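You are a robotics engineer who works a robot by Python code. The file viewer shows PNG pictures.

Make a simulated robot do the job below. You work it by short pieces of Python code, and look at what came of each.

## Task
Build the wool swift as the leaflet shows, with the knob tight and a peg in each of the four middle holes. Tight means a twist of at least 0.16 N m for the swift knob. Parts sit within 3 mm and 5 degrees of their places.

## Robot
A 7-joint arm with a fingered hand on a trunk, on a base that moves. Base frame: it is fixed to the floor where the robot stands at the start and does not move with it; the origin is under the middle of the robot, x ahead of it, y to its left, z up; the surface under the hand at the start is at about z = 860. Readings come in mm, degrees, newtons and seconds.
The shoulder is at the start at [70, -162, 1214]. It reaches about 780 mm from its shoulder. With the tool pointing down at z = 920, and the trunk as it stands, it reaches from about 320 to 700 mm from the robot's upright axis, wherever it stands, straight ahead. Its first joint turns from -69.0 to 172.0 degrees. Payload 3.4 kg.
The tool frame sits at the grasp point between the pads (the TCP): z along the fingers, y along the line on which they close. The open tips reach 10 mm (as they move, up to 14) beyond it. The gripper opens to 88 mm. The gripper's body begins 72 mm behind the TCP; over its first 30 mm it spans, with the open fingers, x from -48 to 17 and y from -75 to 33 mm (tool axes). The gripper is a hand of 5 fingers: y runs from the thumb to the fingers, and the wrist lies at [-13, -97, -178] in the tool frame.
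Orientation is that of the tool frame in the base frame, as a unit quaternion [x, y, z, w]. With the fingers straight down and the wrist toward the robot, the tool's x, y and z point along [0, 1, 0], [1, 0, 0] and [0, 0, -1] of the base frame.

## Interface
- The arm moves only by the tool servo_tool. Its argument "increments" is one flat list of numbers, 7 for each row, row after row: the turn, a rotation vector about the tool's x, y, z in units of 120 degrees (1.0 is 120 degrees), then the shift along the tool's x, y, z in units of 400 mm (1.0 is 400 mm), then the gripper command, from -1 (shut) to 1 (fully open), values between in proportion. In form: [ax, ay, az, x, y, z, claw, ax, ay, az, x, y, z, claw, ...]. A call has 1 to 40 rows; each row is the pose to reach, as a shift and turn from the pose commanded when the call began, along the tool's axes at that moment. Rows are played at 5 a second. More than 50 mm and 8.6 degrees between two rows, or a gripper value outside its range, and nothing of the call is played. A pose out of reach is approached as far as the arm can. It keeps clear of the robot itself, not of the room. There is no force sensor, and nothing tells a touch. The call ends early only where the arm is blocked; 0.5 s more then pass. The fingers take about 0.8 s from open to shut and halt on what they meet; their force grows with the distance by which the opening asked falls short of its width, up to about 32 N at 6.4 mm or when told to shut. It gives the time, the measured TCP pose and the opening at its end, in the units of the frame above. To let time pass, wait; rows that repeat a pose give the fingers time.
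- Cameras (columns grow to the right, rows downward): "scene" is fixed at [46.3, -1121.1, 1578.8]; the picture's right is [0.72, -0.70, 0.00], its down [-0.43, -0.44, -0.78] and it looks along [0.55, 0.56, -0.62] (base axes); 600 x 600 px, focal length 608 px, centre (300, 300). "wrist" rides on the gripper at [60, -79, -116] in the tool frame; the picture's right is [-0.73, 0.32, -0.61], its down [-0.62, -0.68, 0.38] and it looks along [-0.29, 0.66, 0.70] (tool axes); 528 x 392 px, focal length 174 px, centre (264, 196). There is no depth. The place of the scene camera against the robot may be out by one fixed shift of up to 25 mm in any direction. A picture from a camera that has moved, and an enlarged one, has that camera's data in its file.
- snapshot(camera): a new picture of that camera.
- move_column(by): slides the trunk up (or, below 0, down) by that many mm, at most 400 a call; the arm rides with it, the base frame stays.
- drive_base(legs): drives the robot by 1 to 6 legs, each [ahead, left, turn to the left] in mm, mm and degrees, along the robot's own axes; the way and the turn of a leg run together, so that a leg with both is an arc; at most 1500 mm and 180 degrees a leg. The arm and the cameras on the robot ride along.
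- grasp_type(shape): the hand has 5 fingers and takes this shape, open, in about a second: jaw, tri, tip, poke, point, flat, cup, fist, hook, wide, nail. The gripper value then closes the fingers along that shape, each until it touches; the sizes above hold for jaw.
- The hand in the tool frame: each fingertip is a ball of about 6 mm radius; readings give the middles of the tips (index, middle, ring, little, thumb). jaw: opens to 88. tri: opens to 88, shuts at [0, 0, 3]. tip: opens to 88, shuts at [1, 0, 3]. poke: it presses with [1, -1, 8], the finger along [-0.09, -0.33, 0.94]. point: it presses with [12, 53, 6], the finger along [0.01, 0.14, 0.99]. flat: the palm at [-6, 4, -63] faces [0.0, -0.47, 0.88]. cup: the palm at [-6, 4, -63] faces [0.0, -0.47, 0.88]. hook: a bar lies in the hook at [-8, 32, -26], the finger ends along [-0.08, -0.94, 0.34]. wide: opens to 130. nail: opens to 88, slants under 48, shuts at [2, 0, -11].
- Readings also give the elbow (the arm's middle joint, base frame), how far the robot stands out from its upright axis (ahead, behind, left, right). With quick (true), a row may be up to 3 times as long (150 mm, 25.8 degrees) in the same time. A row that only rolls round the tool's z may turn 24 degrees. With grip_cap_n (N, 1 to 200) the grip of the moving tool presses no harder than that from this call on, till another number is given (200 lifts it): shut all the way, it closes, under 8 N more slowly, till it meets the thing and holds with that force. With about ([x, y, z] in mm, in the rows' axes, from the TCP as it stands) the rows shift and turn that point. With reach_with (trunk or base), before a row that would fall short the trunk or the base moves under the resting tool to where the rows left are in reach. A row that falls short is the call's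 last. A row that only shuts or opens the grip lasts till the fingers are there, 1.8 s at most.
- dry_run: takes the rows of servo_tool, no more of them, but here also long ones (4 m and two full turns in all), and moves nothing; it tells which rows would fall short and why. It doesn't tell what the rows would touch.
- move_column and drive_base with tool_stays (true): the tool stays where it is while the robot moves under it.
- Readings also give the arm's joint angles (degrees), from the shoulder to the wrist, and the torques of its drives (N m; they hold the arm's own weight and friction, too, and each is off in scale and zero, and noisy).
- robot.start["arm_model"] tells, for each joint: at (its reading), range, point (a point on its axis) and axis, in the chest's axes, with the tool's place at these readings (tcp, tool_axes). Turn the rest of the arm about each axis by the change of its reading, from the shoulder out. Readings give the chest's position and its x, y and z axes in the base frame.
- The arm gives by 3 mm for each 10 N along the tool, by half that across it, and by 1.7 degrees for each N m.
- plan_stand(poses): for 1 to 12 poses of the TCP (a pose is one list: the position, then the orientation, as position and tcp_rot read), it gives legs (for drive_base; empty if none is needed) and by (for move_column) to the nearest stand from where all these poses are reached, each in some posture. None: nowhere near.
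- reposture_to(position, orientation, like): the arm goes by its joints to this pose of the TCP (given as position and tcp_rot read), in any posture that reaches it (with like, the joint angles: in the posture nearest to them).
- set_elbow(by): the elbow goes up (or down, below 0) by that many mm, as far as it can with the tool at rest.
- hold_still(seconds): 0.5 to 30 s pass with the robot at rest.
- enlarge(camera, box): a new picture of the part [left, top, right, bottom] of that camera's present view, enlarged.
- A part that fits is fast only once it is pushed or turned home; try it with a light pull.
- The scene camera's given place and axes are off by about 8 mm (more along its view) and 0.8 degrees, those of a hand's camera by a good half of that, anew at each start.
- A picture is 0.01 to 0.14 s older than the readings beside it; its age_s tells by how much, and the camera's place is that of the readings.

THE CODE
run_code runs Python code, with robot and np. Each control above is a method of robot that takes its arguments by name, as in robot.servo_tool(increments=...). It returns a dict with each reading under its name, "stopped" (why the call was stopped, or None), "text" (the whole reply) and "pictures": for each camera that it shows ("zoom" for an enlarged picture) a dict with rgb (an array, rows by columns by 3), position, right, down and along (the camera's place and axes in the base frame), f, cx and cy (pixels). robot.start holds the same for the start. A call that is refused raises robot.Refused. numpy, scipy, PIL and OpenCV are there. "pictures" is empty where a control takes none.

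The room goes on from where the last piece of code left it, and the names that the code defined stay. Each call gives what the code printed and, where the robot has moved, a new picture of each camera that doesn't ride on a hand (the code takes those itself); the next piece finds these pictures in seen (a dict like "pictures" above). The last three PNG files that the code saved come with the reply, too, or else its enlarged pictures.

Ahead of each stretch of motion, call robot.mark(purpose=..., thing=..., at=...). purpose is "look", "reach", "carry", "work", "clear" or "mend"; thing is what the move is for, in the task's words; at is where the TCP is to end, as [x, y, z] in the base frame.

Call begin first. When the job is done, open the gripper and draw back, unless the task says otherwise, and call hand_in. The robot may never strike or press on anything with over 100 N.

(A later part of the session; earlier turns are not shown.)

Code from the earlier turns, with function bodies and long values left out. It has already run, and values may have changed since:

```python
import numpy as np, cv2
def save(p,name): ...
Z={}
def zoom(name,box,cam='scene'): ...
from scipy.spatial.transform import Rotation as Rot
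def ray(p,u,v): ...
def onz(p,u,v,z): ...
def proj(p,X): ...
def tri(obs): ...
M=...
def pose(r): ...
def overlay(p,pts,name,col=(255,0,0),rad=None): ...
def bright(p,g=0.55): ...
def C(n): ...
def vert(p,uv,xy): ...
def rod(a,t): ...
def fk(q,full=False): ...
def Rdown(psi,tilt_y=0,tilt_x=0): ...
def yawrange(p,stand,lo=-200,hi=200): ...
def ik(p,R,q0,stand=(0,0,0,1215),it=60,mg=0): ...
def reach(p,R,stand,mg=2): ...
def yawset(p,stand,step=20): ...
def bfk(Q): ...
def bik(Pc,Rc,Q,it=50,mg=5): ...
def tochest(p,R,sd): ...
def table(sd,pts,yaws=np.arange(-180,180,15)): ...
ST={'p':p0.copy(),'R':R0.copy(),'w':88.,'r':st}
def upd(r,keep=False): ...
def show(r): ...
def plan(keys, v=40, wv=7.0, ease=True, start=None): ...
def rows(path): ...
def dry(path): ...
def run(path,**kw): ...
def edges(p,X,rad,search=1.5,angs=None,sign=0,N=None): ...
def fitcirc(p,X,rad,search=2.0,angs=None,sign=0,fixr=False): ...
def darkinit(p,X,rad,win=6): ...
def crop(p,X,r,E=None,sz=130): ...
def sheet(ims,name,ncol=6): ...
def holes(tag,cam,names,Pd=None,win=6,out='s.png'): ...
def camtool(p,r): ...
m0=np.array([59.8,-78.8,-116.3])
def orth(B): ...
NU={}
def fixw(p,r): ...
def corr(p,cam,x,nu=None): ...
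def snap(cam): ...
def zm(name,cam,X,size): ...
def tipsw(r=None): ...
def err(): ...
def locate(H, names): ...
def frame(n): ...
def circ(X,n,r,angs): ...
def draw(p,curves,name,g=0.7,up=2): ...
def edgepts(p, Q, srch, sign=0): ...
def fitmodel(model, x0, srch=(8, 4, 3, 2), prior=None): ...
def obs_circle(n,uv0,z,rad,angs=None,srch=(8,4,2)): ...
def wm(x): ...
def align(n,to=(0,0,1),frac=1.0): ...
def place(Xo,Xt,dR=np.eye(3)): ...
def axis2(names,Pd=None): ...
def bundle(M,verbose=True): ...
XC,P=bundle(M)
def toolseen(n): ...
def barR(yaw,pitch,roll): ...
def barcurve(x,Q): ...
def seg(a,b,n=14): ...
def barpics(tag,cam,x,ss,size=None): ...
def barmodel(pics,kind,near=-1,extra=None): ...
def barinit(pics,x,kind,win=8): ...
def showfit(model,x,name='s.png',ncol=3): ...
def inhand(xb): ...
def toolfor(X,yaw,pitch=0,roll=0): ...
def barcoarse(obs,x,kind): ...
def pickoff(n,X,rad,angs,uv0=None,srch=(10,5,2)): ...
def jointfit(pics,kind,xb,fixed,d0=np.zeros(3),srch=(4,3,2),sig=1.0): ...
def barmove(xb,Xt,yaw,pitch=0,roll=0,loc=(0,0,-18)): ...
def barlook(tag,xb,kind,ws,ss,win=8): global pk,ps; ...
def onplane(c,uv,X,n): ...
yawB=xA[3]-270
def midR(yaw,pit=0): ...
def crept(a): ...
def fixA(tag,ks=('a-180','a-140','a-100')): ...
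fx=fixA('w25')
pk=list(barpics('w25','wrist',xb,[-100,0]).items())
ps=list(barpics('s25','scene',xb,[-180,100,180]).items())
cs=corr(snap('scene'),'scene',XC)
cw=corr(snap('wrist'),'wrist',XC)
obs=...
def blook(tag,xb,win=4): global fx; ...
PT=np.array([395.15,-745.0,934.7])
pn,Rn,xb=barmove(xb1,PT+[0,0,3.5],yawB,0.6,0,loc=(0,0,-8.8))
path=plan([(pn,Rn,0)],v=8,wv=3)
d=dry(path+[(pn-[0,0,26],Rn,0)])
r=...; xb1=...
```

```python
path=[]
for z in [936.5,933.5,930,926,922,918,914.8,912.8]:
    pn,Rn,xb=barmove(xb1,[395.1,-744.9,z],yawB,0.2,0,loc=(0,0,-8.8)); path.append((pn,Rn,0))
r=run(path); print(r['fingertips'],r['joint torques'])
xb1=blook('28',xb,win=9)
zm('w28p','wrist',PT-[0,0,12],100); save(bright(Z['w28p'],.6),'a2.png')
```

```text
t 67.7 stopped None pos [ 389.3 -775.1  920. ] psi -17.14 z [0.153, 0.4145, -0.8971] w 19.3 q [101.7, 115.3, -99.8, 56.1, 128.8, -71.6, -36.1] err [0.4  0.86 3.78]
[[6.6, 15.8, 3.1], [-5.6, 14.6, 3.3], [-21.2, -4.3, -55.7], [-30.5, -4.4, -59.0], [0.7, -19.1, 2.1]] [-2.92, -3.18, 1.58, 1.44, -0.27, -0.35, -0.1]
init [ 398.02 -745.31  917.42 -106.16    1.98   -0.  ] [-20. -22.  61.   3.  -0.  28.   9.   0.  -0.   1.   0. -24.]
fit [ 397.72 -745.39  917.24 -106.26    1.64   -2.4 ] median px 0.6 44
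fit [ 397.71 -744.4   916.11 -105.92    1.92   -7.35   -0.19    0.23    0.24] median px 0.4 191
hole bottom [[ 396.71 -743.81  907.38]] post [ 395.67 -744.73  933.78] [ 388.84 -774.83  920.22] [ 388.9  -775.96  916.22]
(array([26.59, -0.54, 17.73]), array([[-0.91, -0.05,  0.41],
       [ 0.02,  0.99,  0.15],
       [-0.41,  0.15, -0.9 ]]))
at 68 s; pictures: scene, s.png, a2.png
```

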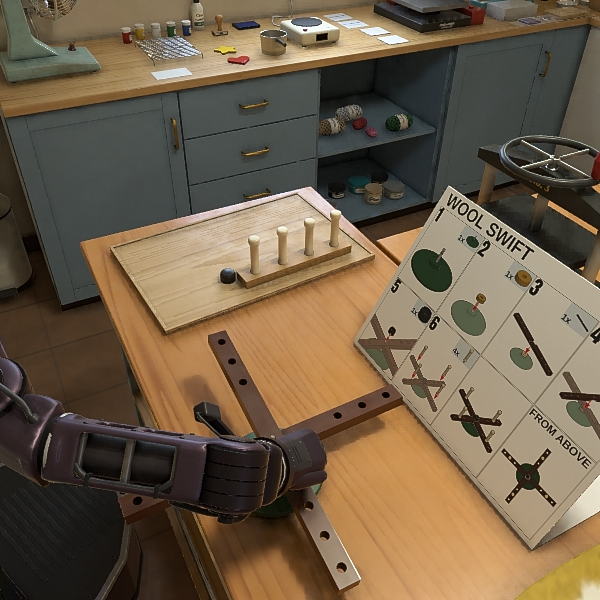

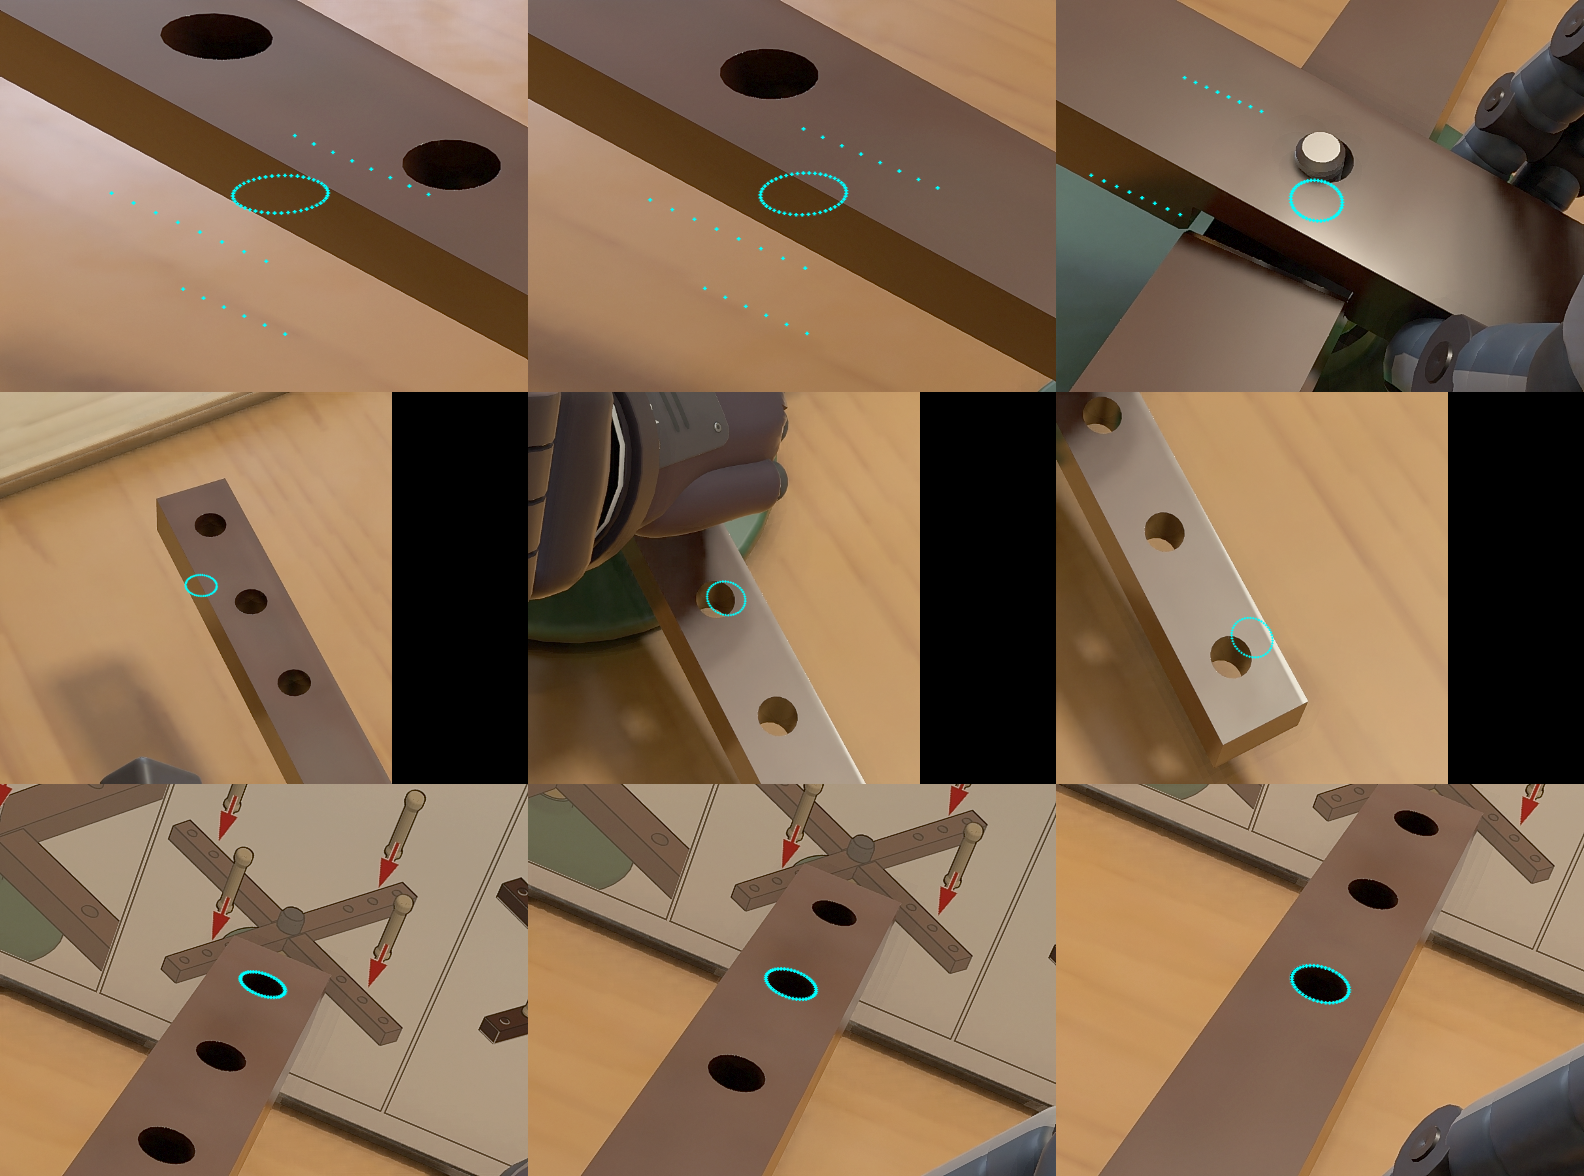

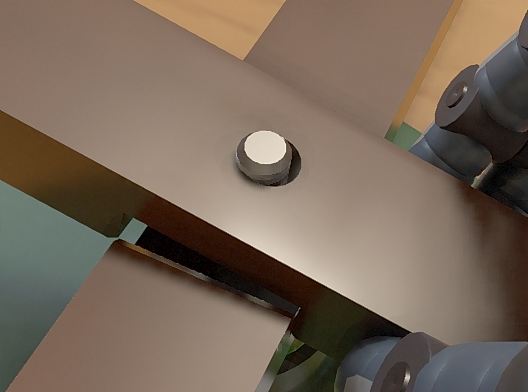

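```python
NU.pop(ST['r']['time_s'],None)
cs=corr(snap('scene'),'scene',XC)
obs=[(cs,180,(342,566)),(cs,140,(325,535)),(cs,100,(309,506)),(cs,-180,(221,341)),(cs,-140,(231,361)),(cs,-100,(242,382)),(C('w28p'),0,(269,160))]
xb=barcoarse(obs,np.r_[PT,yawB,5,0],'B')
xb1=blook('28',xb,win=4)
HAs=holes('s28','scene',['a-180','a-140','a-100'],out='s3.png')
```

```text
coarse [ 396.62 -744.89  930.43 -107.42    8.1     0.  ] [ 0.1  0.5  0.  -0.3  0.  -0.9 -0.3  0.2  0.3 -0.2  0.4 -0.5  0.   0.2  0. ]
init [ 397.17 -745.21  928.99 -107.72    8.24    0.  ] [ -0.  -0.   1.   3.   1.  -1.  -0.  -3. -18.   3.   1.  -2.]
fit [ 395.47 -746.52  931.62 -107.87    7.62   -2.48] median px 0.28 275
fit [ 395.48 -746.55  931.65 -107.89    7.6    -2.48   -0.04   -0.19    0.04] median px 0.28 399
hole bottom [[ 395.47 -745.33  922.94]] post [ 395.67 -744.73  933.78] [ 388.98 -775.26  920.01] [ 388.9  -775.96  916.22]
(array([31.48, -1.91,  2.54]), array([[-0.95, -0.04,  0.32],
       [-0.02,  1.  ,  0.07],
       [-0.32,  0.06, -0.95]]))
a-180 [ 567.75 -795.49  921.59] [-0.48 -1.88  0.  ] r 5.91 e 0.03 60
a-140 [ 529.39 -784.17  921.6 ] [-0.35 -1.47  0.  ] r 5.92 e 0.02 60
a-100 [ 491.03 -772.85  921.61] [-0.23 -1.06  0.  ] r 5.93 e 0.02 60
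at 68 s; pictures: s.png, s3.png
```

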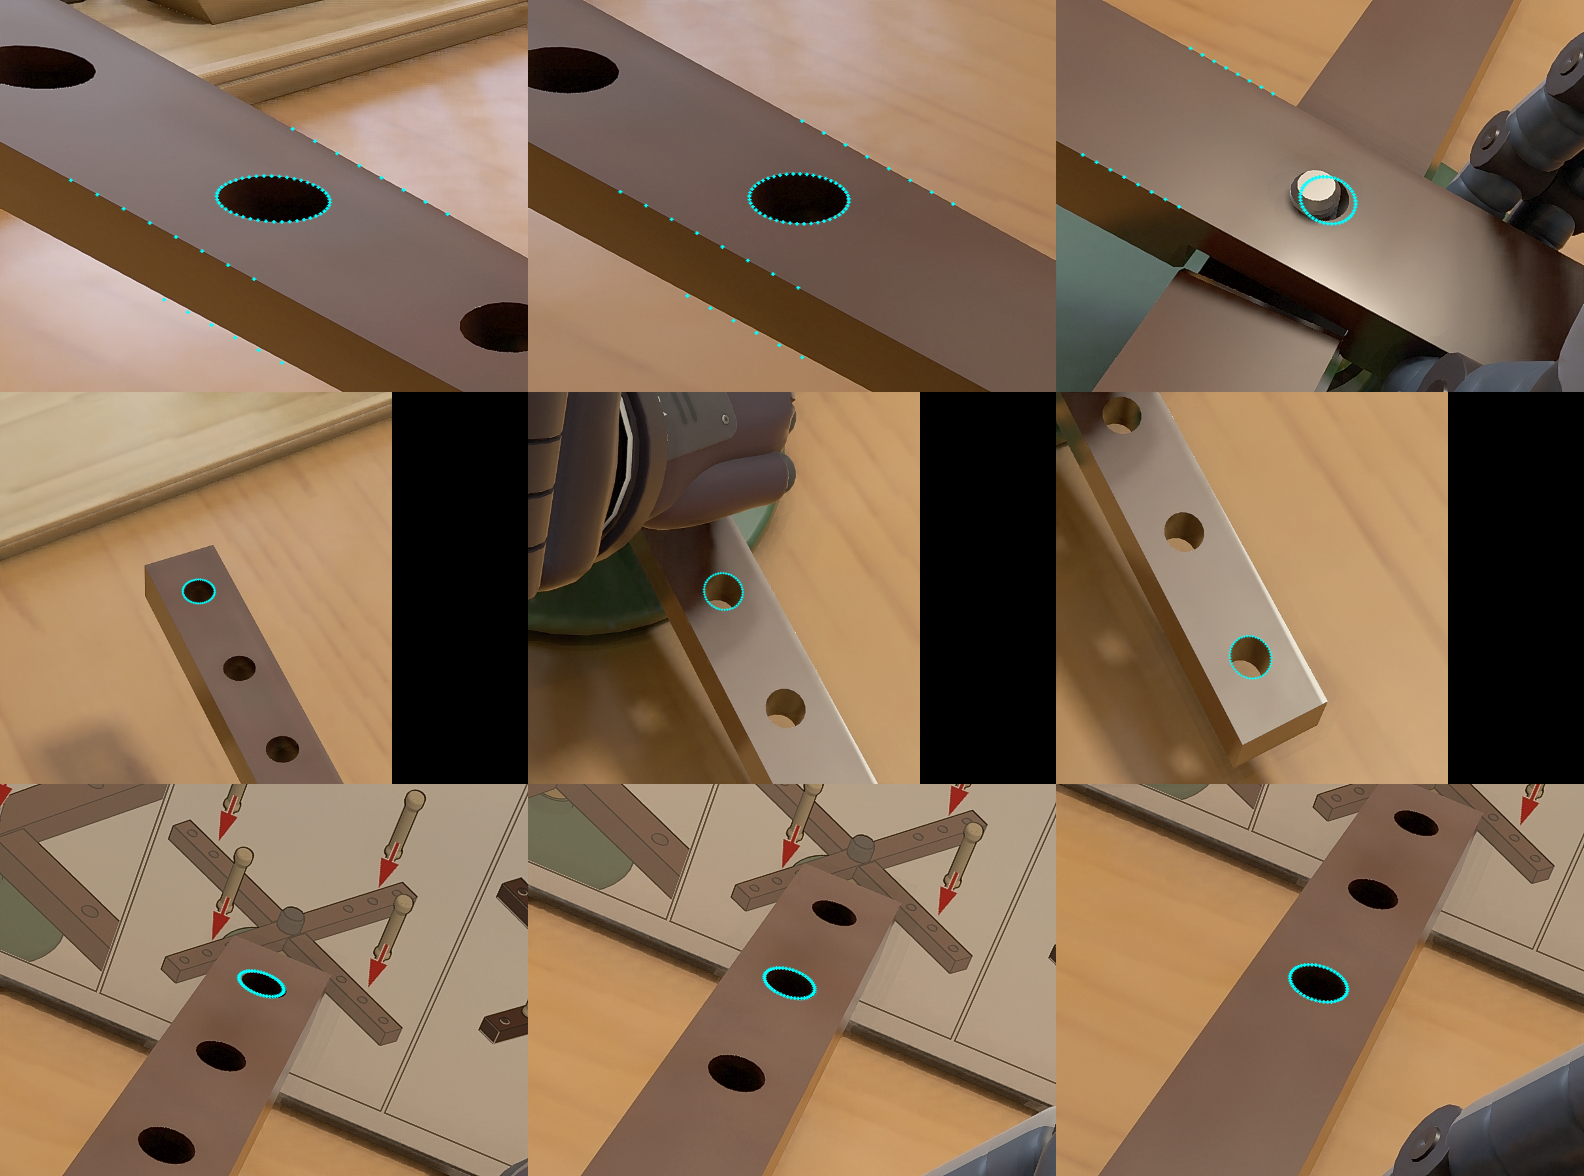

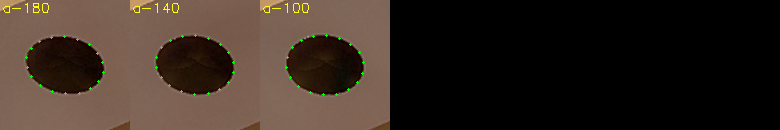

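```python
for k in ('a-180','a-140','a-100'): P[k]=onz(C(HAs[k][0]),*HAs[k][1:],921.6)
d=P['a-100']-P['a-180']; yawA=np.degrees(np.arctan2(d[1],d[0])); print(yawA, P['a-100']+d/80*100)
xb1=blook('28',xb1,win=2)
o,Q=obs_circle('w28p',(265,147),934.7,3,srch=(3,2)); 
print('tri post',tri([(C('w28p'),*o[1:]),(C('h'),*M['post'][1][1:])]))
print(onz(C('h'),*M['post'][1][1:],934.7))
```

```text
163.54860629392732 [ 395.15 -744.53  921.6 ]
init [ 396.72 -745.56  929.76 -107.79    7.98   -2.48] [-0.  0.  1.  2.  1. -2.  0. -2. -3.  2.  1. -1.]
fit [ 395.47 -746.57  931.67 -107.89    7.59   -2.47] median px 0.27 279
fit [ 395.74 -746.3   931.04 -107.86    7.68   -1.55   -1.01   -1.13    0.53] median px 0.17 455
hole bottom [[ 395.88 -745.11  922.32]] post [ 395.67 -744.73  933.78] [ 388.01 -776.2   920.51] [ 388.9  -775.96  916.22]
(array([32.34, -1.11,  4.22]), array([[-0.95, -0.03,  0.32],
       [-0.02,  1.  ,  0.05],
       [-0.32,  0.04, -0.95]]))
fit [ 395.1  -745.27    2.98] median px 0.09 72
tri post (array([ 395.18, -745.26,  934.64]), [0.0, 0.0])
[ 395.19 -745.27  934.7 ]
at 68 s; pictures: s.png
```

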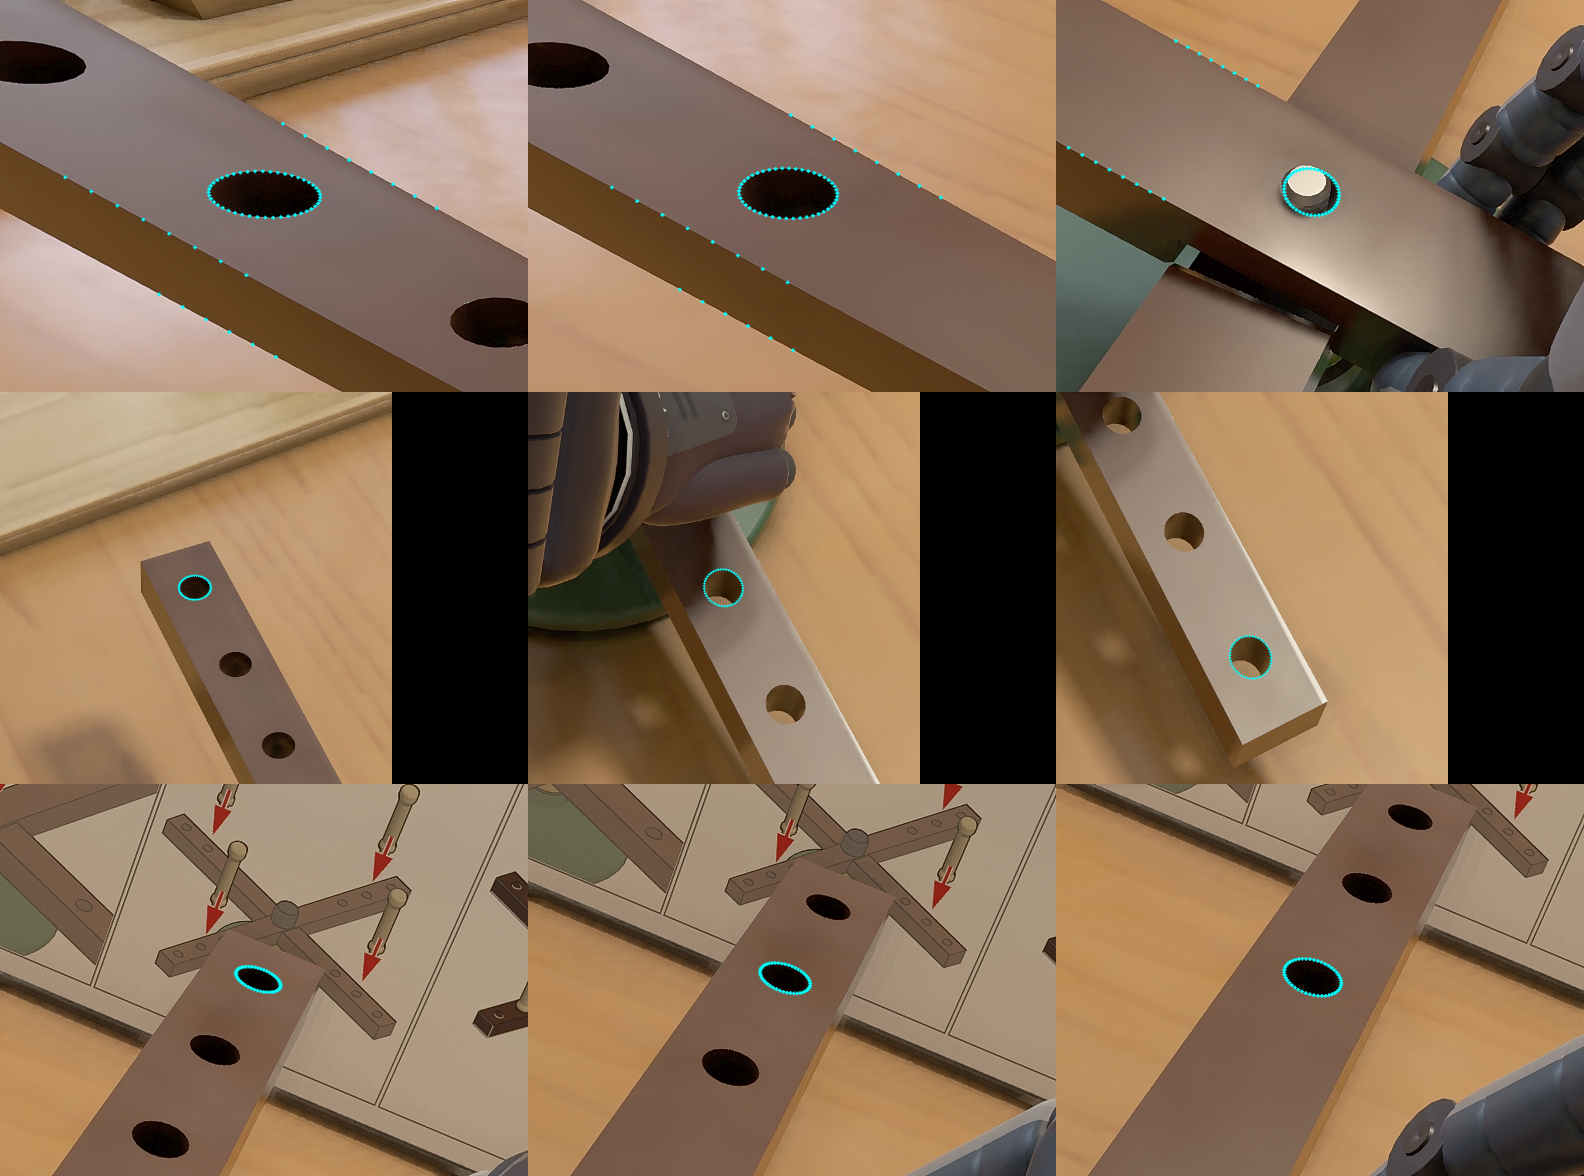

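```python
dR=Rot.from_euler('z',-0.4,degrees=True).as_matrix()
pn,Rn=place([395.1,-744.9,912.8],[395.2,-745.2,923.0],dR)
robot.mark(purpose='mend',thing='upper arm (notch down)',at=pn.tolist())
r=run(plan([(pn,Rn,0)],v=5),grip_cap_n=8); print(r['fingertips'],r['joint torques'])
cs=corr(snap('scene'),'scene',XC)
save(bright(snap('wrist'),.75),'w.png')
zm('w29p','wrist',PT-[0,0,12],100); save(bright(Z['w29p'],.6),'a2.png')
```

```text
t 69.0 stopped None pos [ 390.  -775.4  927.6] psi -17.48 z [0.1503, 0.4134, -0.898] w 20.1 q [100.5, 115.6, -98.0, 57.3, 127.9, -71.7, -34.6] err [1.22 0.82 1.18]
[[5.9, 16.2, 3.5], [-6.7, 16.4, 3.7], [-21.2, -4.3, -55.7], [-30.5, -4.4, -59.0], [0.5, -19.0, 3.1]] [-0.93, -2.61, 4.88, 1.11, 0.79, 0.41, 0.08]
at 69 s; pictures: scene, w.png, a2.png
```

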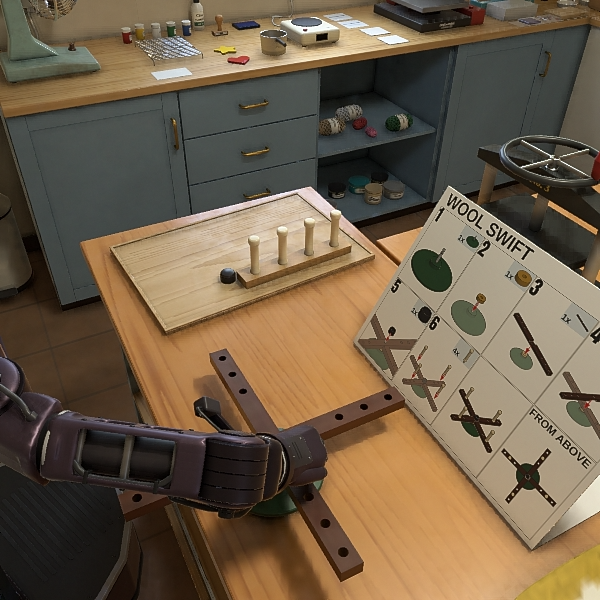

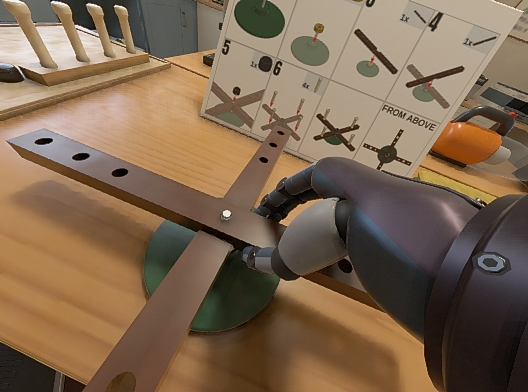

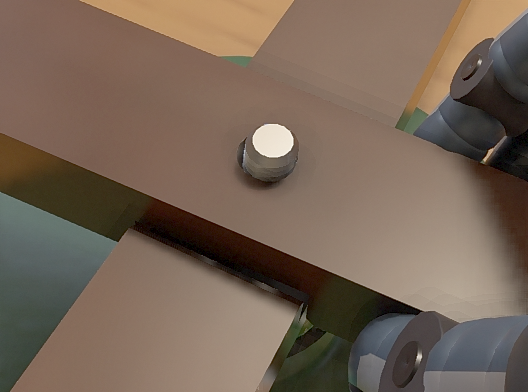

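```python
HAs=holes('s29','scene',['a-180','a-140','a-100'],out='s3.png',win=9)
for k in ('a-180','a-140','a-100'): P[k]=onz(C(HAs[k][0]),*HAs[k][1:],921.6)
d=P['a-100']-P['a-180']; yawA=np.degrees(np.arctan2(d[1],d[0])); print(yawA, P['a-100']+d/80*100)
cs=corr(snap('scene'),'scene',XC); cw=corr(snap('wrist'),'wrist',XC)
obs=[(cs,180,(343,552)),(cs,140,(325,523)),(cs,100,(309,497)),(cs,-180,(221,358)),(cs,-140,(232,375)),(cs,-100,(243,391)),(cw,-180,(44,141)),(cw,-140,(81,157)),(cw,-100,(120,172))]
xb=barcoarse(obs,np.r_[PT,yawB,0,0],'B')
xb1=blook('29',xb,win=3)
```

```text
a-180 [ 566.82 -800.37  921.6 ] [-0.92 -4.87  0.  ] r 5.92 e 0.03 60
a-140 [ 528.77 -788.09  921.6 ] [-0.62 -3.92  0.  ] r 5.92 e 0.03 60
a-100 [ 490.72 -775.8   921.6 ] [-0.31 -2.96  0.  ] r 5.91 e 0.02 60
162.10930851664114 [ 395.6 -745.1  921.6]
coarse [ 392.88 -748.02  936.22 -108.12   -4.16   -0.  ] [ 0.1  0.   0.1  0.  -0.4 -0.5  1.7  0.3  0.5 -0.9 -0.   0.  -0.9  0.3 -0.2 -0.3  0.6  1.  -0. ]
init [ 396.1  -745.19  931.07 -107.93   -3.36   -0.  ] [-2.  2.  1.  3.  1. -5.  2. -4. -1.  0.  0.  0.]
fit [ 396.5  -745.06  930.5  -107.98   -3.12   -0.78] median px 0.48 206
fit [ 396.41 -744.49  928.64 -107.77   -3.33   -1.01   -1.5    -0.4    -1.32] median px 0.18 449
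hole bottom [[ 396.11 -744.92  919.85]] post [ 395.67 -744.73  933.78] [ 388.31 -775.85  926.23] [ 388.78 -776.22  926.42]
(array([30.18, -1.59, 11.93]), array([[-0.87, -0.02,  0.49],
       [-0.01,  1.  ,  0.04],
       [-0.49,  0.03, -0.87]]))
at 69 s; pictures: s3.png, s.png
```

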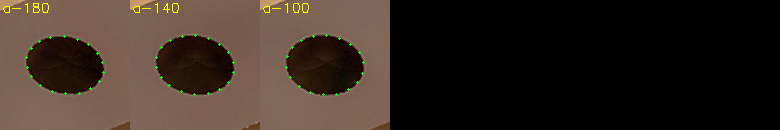

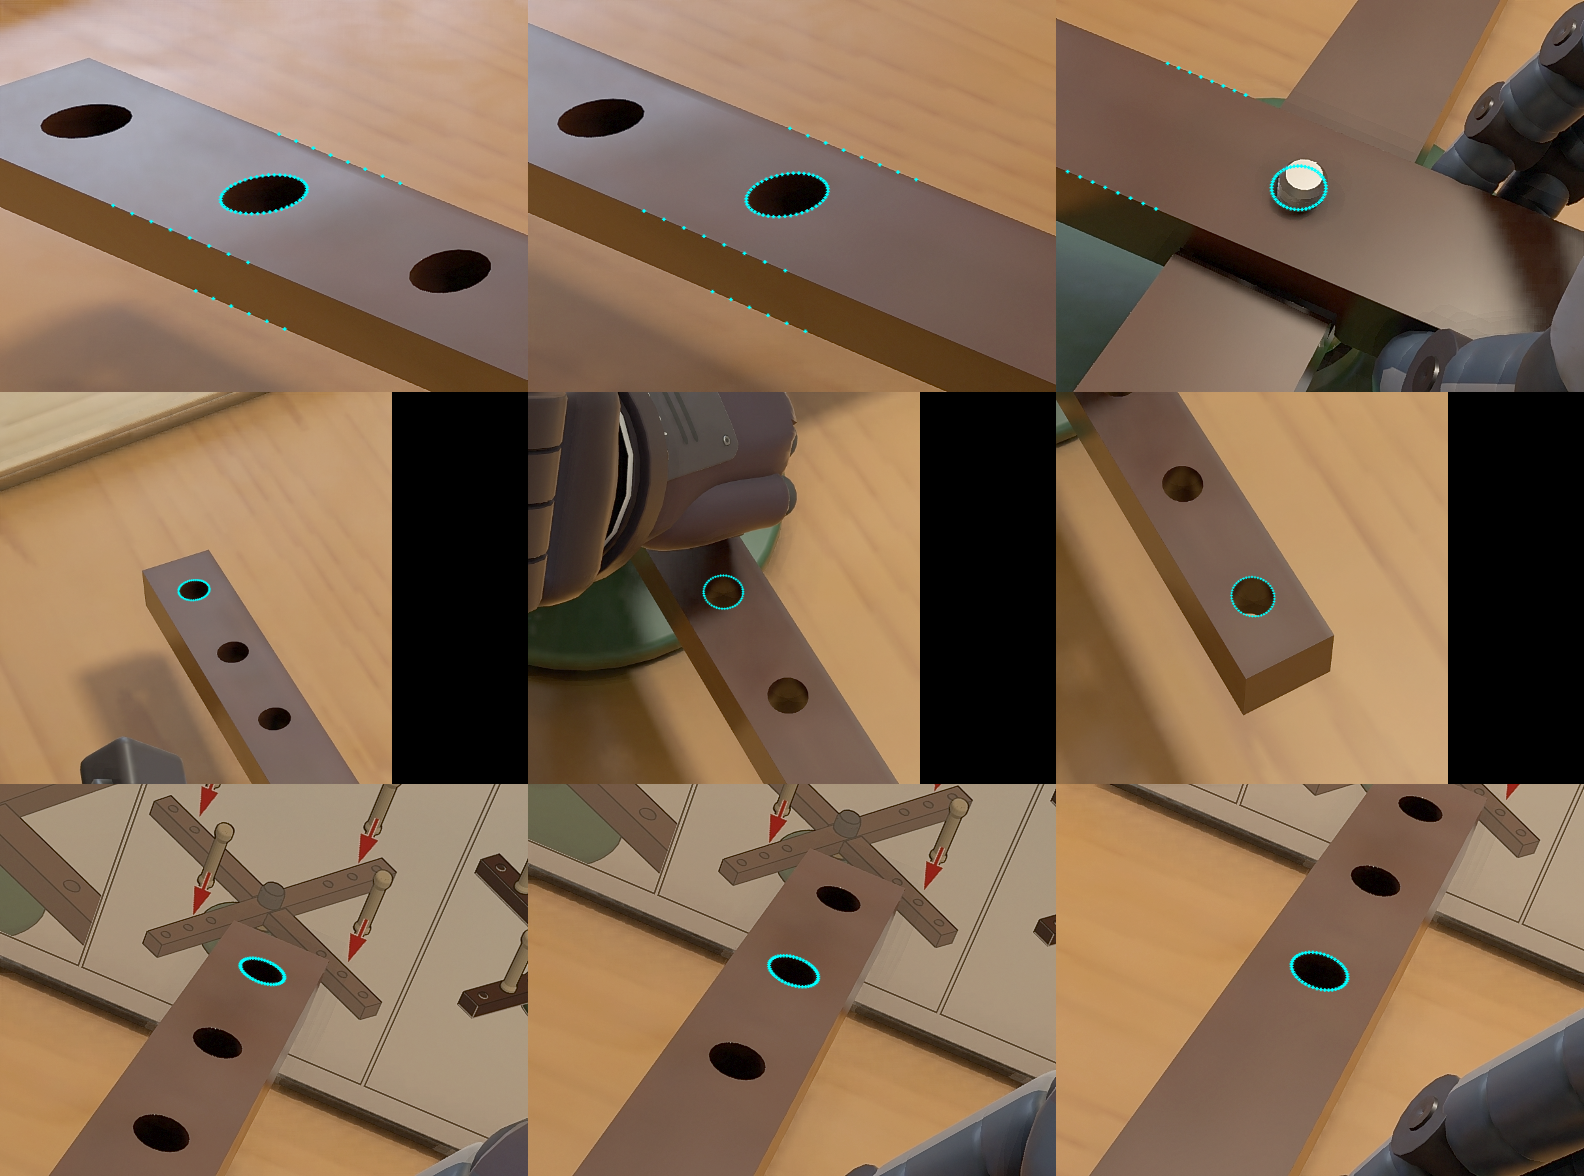

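```python
p1=ST['p'].copy()
robot.mark(purpose='carry',thing='upper arm (notch down)',at=(p1-[0,0,8.8]).tolist())
r=run([(p1+[-0.3,0,-z],ST['R'],0) for z in (1.5,3.2,5,7,8.8)],grip_cap_n=5); print(r['fingertips'],r['joint torques'])
zm('w30p','wrist',PT-[0,0,12],100); save(bright(Z['w30p'],.6),'a2.png')
xb=np.r_[395.4,-745.1,921.8,-107.8,0,0]
ps=list(barpics('s30','scene',xb,[-180,-100,100,180]).items()); xb=barinit(ps,xb,'B',win=12)
md=barmodel(ps,'B'); x=fitmodel(md,xb,srch=(4,3,2),prior=lambda y:[y[5]*10]); showfit(md,x,ncol=2)
```

```text
t 70.5 stopped None pos [ 388.8 -775.9  918.3] psi -17.48 z [0.1503, 0.4134, -0.898] w 19.5 q [101.6, 115.8, -100.0, 57.1, 128.4, -70.9, -35.4] err [0.32 0.32 0.68]
[[6.7, 16.9, 4.1], [-7.2, 16.2, 3.6], [-21.3, -3.9, -53.9], [-31.0, -2.9, -59.9], [0.5, -19.0, 3.1]] [-1.1, -2.82, 4.36, 1.26, 0.77, 0.0, 0.03]
init [ 396.63 -744.01  921.21 -107.54   -1.52    0.  ] [-0.  0.  0. -0. -1.  0.  1. -0.]
fit [ 395.74 -744.83  922.2  -107.6    -1.49   -0.04] median px 0.19 177
at 71 s; pictures: scene, a2.png, s.png
```

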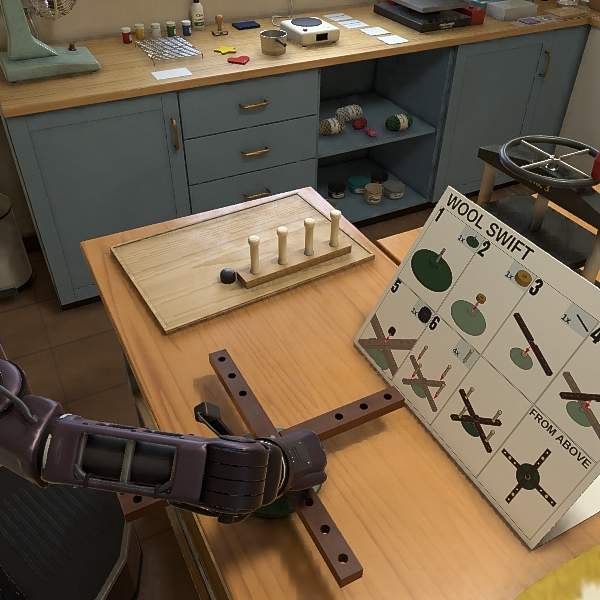

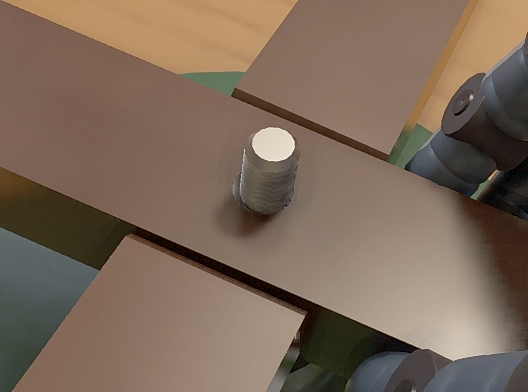

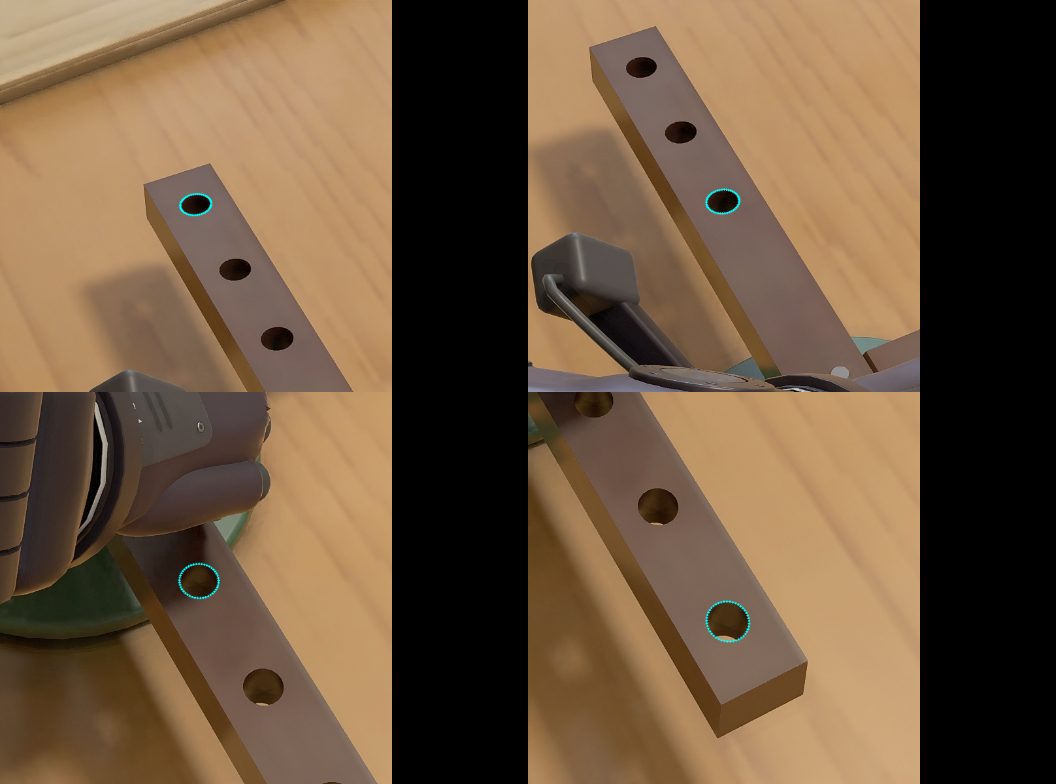

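```python
c=C('k1'); zf=867.8
b1=onz(c,178,350,zf); b2=onz(c,228,351,zf); print('bottom verts',b1,b2,np.linalg.norm(b1-b2))
print('shoulder',vert(c,(226,281),b2[:2]))
zs=vert(c,(226,281),b2[:2])[2]
V=np.array([onz(c,*uv,zs) for uv in [(118,238),(134,263),(176,279),(226,281),(274,267),(303,240)]]); Q=V[:,:2]
s=np.linalg.lstsq(np.c_[2*Q,np.ones(len(Q))],(Q**2).sum(1),rcond=None)[0]; kc=s[:2]; print('centre',kc,'R',np.sqrt(s[2]+kc@kc),np.degrees(np.arctan2(*(Q-kc).T[::-1])))
print('top',vert(c,(211,204),kc))
V=np.array([onz(c,*uv,vert(c,(211,204),kc)[2]) for uv in [(131,212),(143,236),(180,251),(222,252),(263,240),(288,217),(237,158),(199,157)]]); print(np.linalg.norm(V[:,:2]-kc,axis=1))
h0=onz(c,438,414,zf); hz=vert(c,(437,324),h0[:2])[2]; h1=onz(c,317,195,hz); print('holder',h0,hz,h1,np.linalg.norm(h1[:2]-kc))
for i,(n,uv) in enumerate([('c',(323,258)),('c',(495,203)),('d',(238,242)),('d',(395,193))]): P['p%d'%(i+1)]=onz(C(n),*uv,961.3); print(P['p%d'%(i+1)])
zm('s31','scene',P['p1']-[0,0,35],70); c=C('s31')
g=[circ(P['p1'],[0,0,1],7,np.arange(0,360,20.)),circ(P['p1']-[0,0,5],[0,0,1],11,np.arange(0,360,20.)),circ(P['p1']-[0,0,12],[0,0,1],11,np.arange(130,330,20.)),circ(P['p1']-[0,0,40],[0,0,1],8,np.arange(130,330,20.)),circ([*P['p1'][:2],hz],[0,0,1],10,np.arange(130,330,20.))]
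draw(c,g,'a1.png');
```

```text
bottom verts [ 612.08 -378.56  867.8 ] [ 617.55 -384.24  867.8 ] 7.889263231224329
shoulder [ 617.99 -384.57  881.53]
centre [ 625.92 -371.78] R 15.08230737044308 [ 148.95  176.73 -152.23 -121.8   -90.72  -59.31]
top [ 625.91 -371.78  885.67]
[12.58 13.09 13.01 12.96 13.02 12.83 12.76 12.95]
holder [ 630.61 -419.48  867.8 ] 885.3662421422177 [ 639.7  -381.23  885.37] 16.712983589376904
[ 664.27 -407.36  961.3 ]
[ 723.18 -421.08  961.3 ]
[ 781.06 -435.14  961.3 ]
[ 839.17 -449.33  961.3 ]
at 71 s; pictures: a1.png
```

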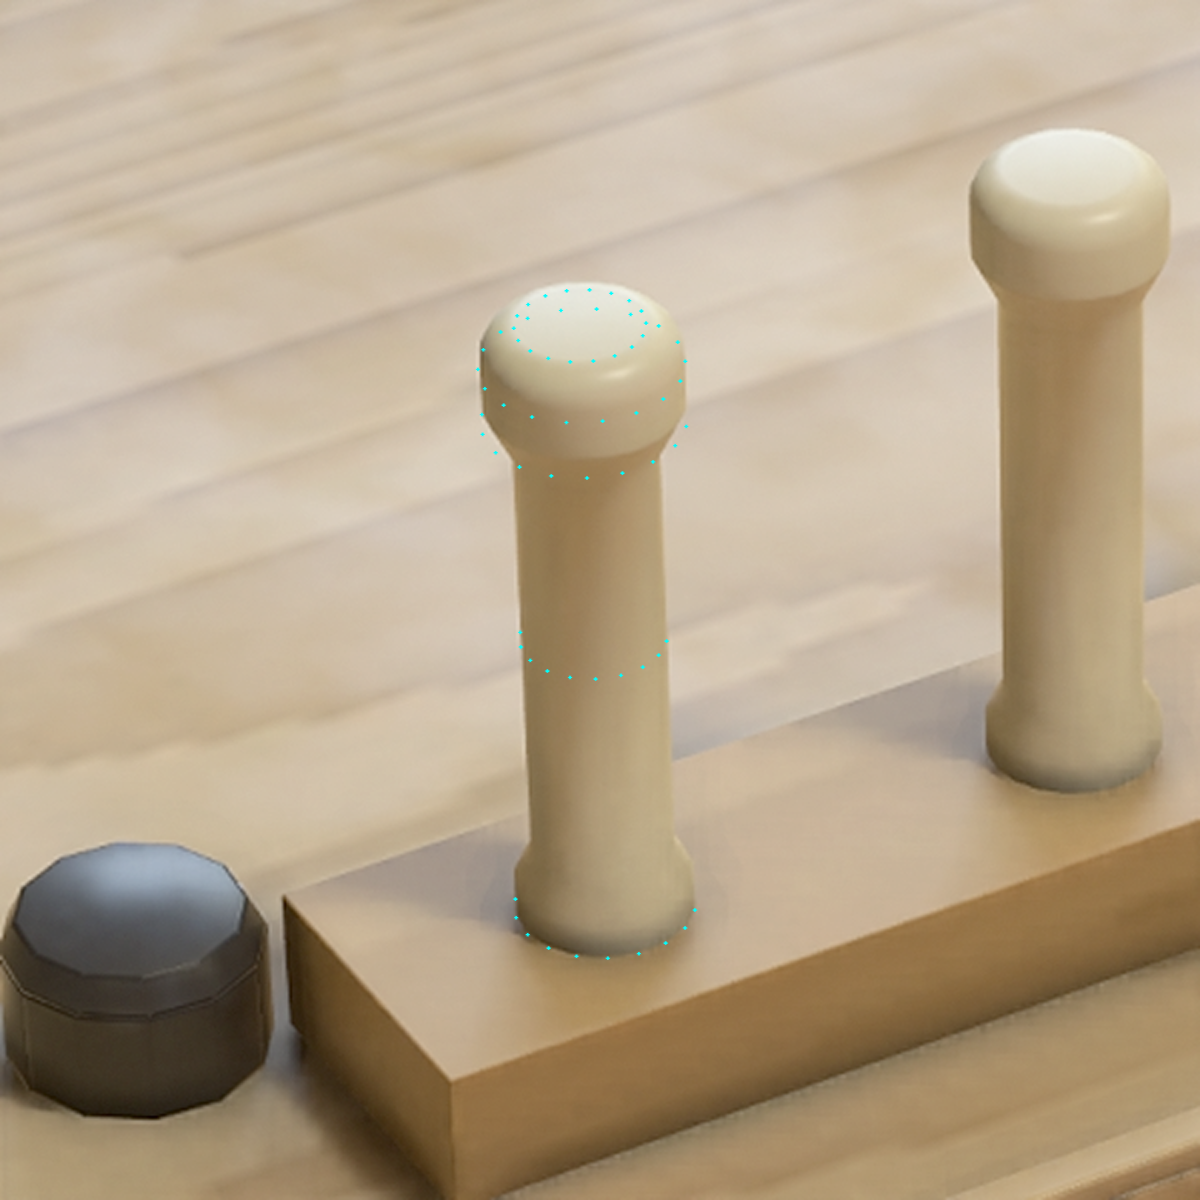

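```python
def chain(pts):
    out=[]
    for a,b in zip(pts[:-1],pts[1:]): out+=list(np.linspace(a,b,6))
    return out
HM=np.array(chain([(7.5,29,3,7),(8,38,-12,8),(9,42,-35,8),(8,25,-75,10)])+chain([(-7.5,29,3,7),(-8,38,-12,8),(-9,44,-35,8),(-9,25,-75,10)])+chain([(-21,-6,-48,7),(-22,-2,-33,7),(-23,16,-27,8),(-23,22,-70,9)])
  +chain([(-31,-7,-52,7),(-34,-8,-42,7),(-37,6,-36,8),(-38,14,-68,10),(-34,-35,-95,14)])+chain([(0,-29,3,8),(0,-40,-15,10),(0,-48,-45,11),(0,-50,-75,15),(-13,-60,-120,35),(-13,-97,-178,45)])+[(60,-79,-116,24)])
def clear_pegs(path,pegs):
    out=[]
    for p,R,w in path:
        X=p+HM[:,:3]@R.T; m=1e9
        for q in pegs:
            z=np.clip(X[:,2],q[2]-76,q[2]-4); d=np.linalg.norm(X-np.c_[np.tile(q[:2],(len(X),1)),z],axis=1)-HM[:,3]-np.where(z>q[2]-14,11,8); m=min(m,d.min())
        out.append(round(m))
    return out
KC=np.array([kc[0],kc[1],867.8]); PEGS=[P['p%d'%i] for i in (1,2,3,4)]
for psi in (35,42,47,55,65):
    print(psi,[clear_pegs([(KC+[0,0,13.2]-Rdown(psi,-t)@[0,0,0],Rdown(psi,-t),44)],PEGS)[0] for t in (0,8,12,16)])
RK=Rdown(47,-12); print(RK)
gK=KC+[0,0,10.2]-RK@np.array([0,-1.0,3.0]); print(gK)
p1=ST['p'].copy(); R1=ST['R']
rel=[(p1+[0,0,0.5],R1,44)]
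up=plan([(p1+[-2,-10,45],R1,44),(np.array([430,-690,995]),Rdown(-5,10),44),(np.array([555,-440,985]),Rdown(35,-8),44),(np.array([606,-362,958]),RK,44),(gK-RK[:,2]*40,RK,44)],v=42,wv=7.5,start=rel[-1])
dn=plan([(gK,RK,44)],v=20,start=up[-1]); print(clear_pegs(up+dn,PEGS)); dry(rel+up+dn);
```

```text
35 [-8, 2, 6, 10]
42 [-7, 4, 7, 10]
47 [-6, 4, 8, 11]
55 [-7, 5, 10, 13]
65 [-7, 5, 11, 15]
[[-0.72  0.68  0.15]
 [ 0.67  0.73 -0.14]
 [-0.21  0.   -0.98]]
[ 626.14 -370.62  880.93]
[434, 432, 398, 358, 316, 274, 232, 192, 154, 119, 87, 60, 48, 48, 23, 15, 13, 11, 10, 9]
21 every row is in reach
fingertips at the last pose, as now bent (base frame): [[633.0, -354.0, 875.0], [643.0, -364.0, 878.0], [632.0, -380.0, 938.0], [637.0, -385.0, 945.0], [614.0, -385.0, 877.0]]
at 71 s; pictures: scene
```

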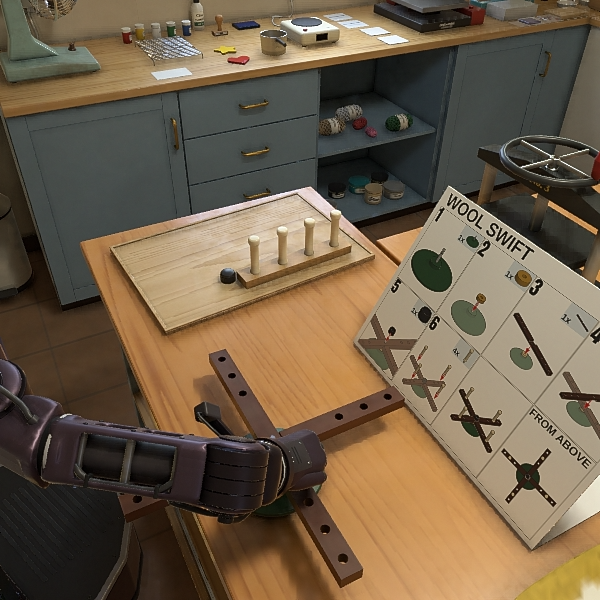

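```python
robot.mark(purpose='clear',thing='upper arm (notch down)',at=(p1+[-2,-10,45]).tolist())
run([(p1,R1,44)],grip_cap_n=12)
robot.mark(purpose='reach',thing='knob',at=gK.tolist())
r=run(up); print(r['fingertips'],r['elbow'])
save(bright(snap('wrist'),.75),'w.png')
xA=np.r_[395.4,-745.1,921.6,162.2,0,0]; xB=np.r_[395.4,-745.1,921.6,-107.8,0,0]
def swiftfit(tag,xA,xB,ssA=(-180,-100,100,180),ssB=(-180,-100,100,180),win=10):
    out=[]
    for x,nm,ss in ((xA,'A',ssA),(xB,'B',ssB)):
        ps=list(barpics('s'+tag+nm,'scene',x,ss).items()); x=barinit(ps,x,'B',win=win)
        out.append(fitmodel(barmodel(ps,'B'),x,srch=(4,3,2),prior=lambda y:[y[5]*10]))
    return out
xA,xB=swiftfit('32',xA,xB)
zm('s32','scene',PT-[0,0,10],70); save(bright(Z['s32'],.7),'a1.png')
zm('w32','wrist',KC+[0,0,10],88); save(bright(Z['w32'],.5),'a2.png')
```

```text
t 71.9 stopped None pos [ 388.4 -775.4  918.1] psi -17.48 z [0.1503, 0.4134, -0.898] w 44.4 q [101.6, 115.9, -100.0, 57.3, 128.4, -70.9, -35.4] err [-0.08  0.82  0.48]
t 76.2 stopped None pos [ 621.7 -362.6  918.3] psi 46.94 z [0.1507, -0.1386, -0.9788] w 44.2 q [67.1, 75.2, -67.5, 118.3, 73.6, -55.8, -0.7] err [ 1.64  2.35 -1.76]
[[6.5, 28.5, 3.0], [-8.1, 27.3, 3.3], [-20.9, -6.9, -46.6], [-31.3, -6.6, -53.1], [-0.8, -28.8, 2.4]] [341.1, -586.5, 1084.2]
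init [ 395.69 -745.03  921.36  162.4     0.02    0.  ] [ 0. -0. -0.  0.  0. -0. -0.  0.]
fit [ 395.48 -745.36  921.76  162.45   -0.05    0.04] median px 0.12 181
init [ 396.12 -744.14  920.28 -107.57    0.1    -0.  ] [-0.  0.  1. -0. -0. -1.  0.  1.]
fit [ 395.16 -745.07  921.65 -107.63    0.04   -0.01] median px 0.12 177
at 76 s; pictures: scene, w.png, a1.png, a2.png
```

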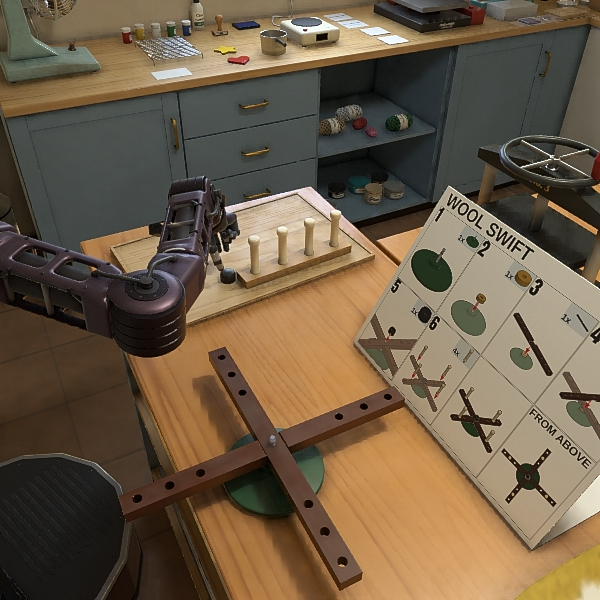

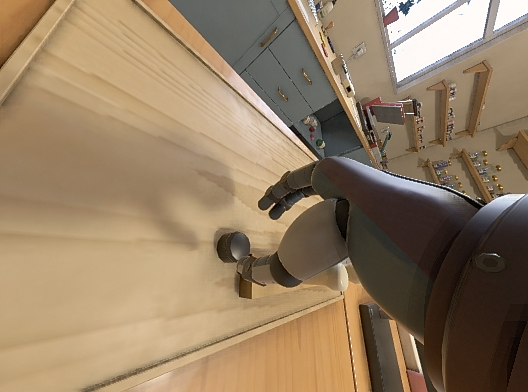

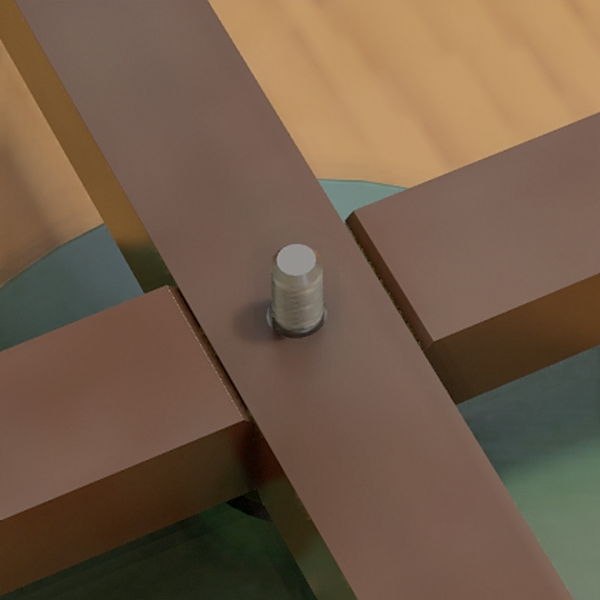

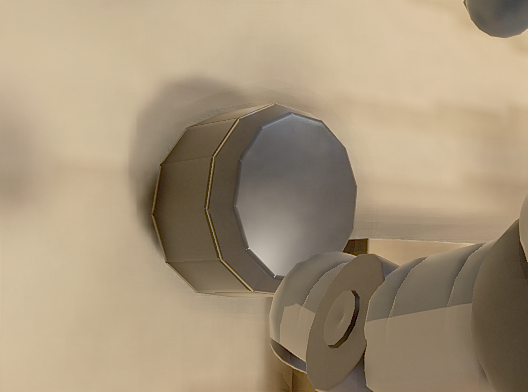

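```python
def poly(r,z,a0,ks,n=4):
    out=[]
    for k in ks:
        a=np.radians(a0+30*k); b=np.radians(a0+30*k+30); out.append(np.linspace([r*np.cos(a),r*np.sin(a),z],[r*np.cos(b),r*np.sin(b),z],n+2)[1:-1])
    return out
def knobR(x): return Rot.from_rotvec(np.radians([x[4],x[5],0])).as_matrix()@Rot.from_euler('z',x[3],degrees=True).as_matrix()
def knobmodel(cams,x0):
    L=[]
    for c,skip in cams:
        v=knobR(x0).T@(c['position']-x0[:3]); az=np.degrees(np.arctan2(v[1],v[0])); rel=lambda k:(30*k+15-az+180)%360-180
        near=[k for k in range(12) if abs(rel(k))<62 and not skip(rel(k))]; allk=[k for k in range(12) if not skip(rel(k))]
        L+=[(c,Q) for Q in poly(12.9,17.9,0,allk)+poly(15.05,13.8,0,near)+poly(15.05,0,0,near)]
    return lambda x:[(c,x[:3]+Q@knobR(x).T) for c,Q in L]
c=C('w32'); X=onz(c,294,196,885.7); print(X-KC)
xk=np.r_[X[:2],867.8,-1.2,0,0]
md=knobmodel([(c,lambda a:55<a<130)],xk); xk=fitmodel(md,xk,srch=(5,4,3,2),prior=lambda y:[y[4]*20,y[5]*20,(y[2]-867.8)*1])
draw(c,[Q for _,Q in md(xk)],'a2.png',g=.5); tp=toolseen('w32') if Z['w32']['grp'] in NU else Z['w32']['position']-Z['w32']['tR']@m0
print('tool rel knob',tp-xk[:3]+KC,ST['p'])
```

```text
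[-1.14 -0.64 17.9 ]
fit [ 626.77 -372.7   866.99   -4.18   -0.      0.02] median px 0.51 72
tool rel knob [ 620.84 -361.69  919.14] [ 620.06 -364.95  920.06]
at 76 s; pictures: a2.png
```

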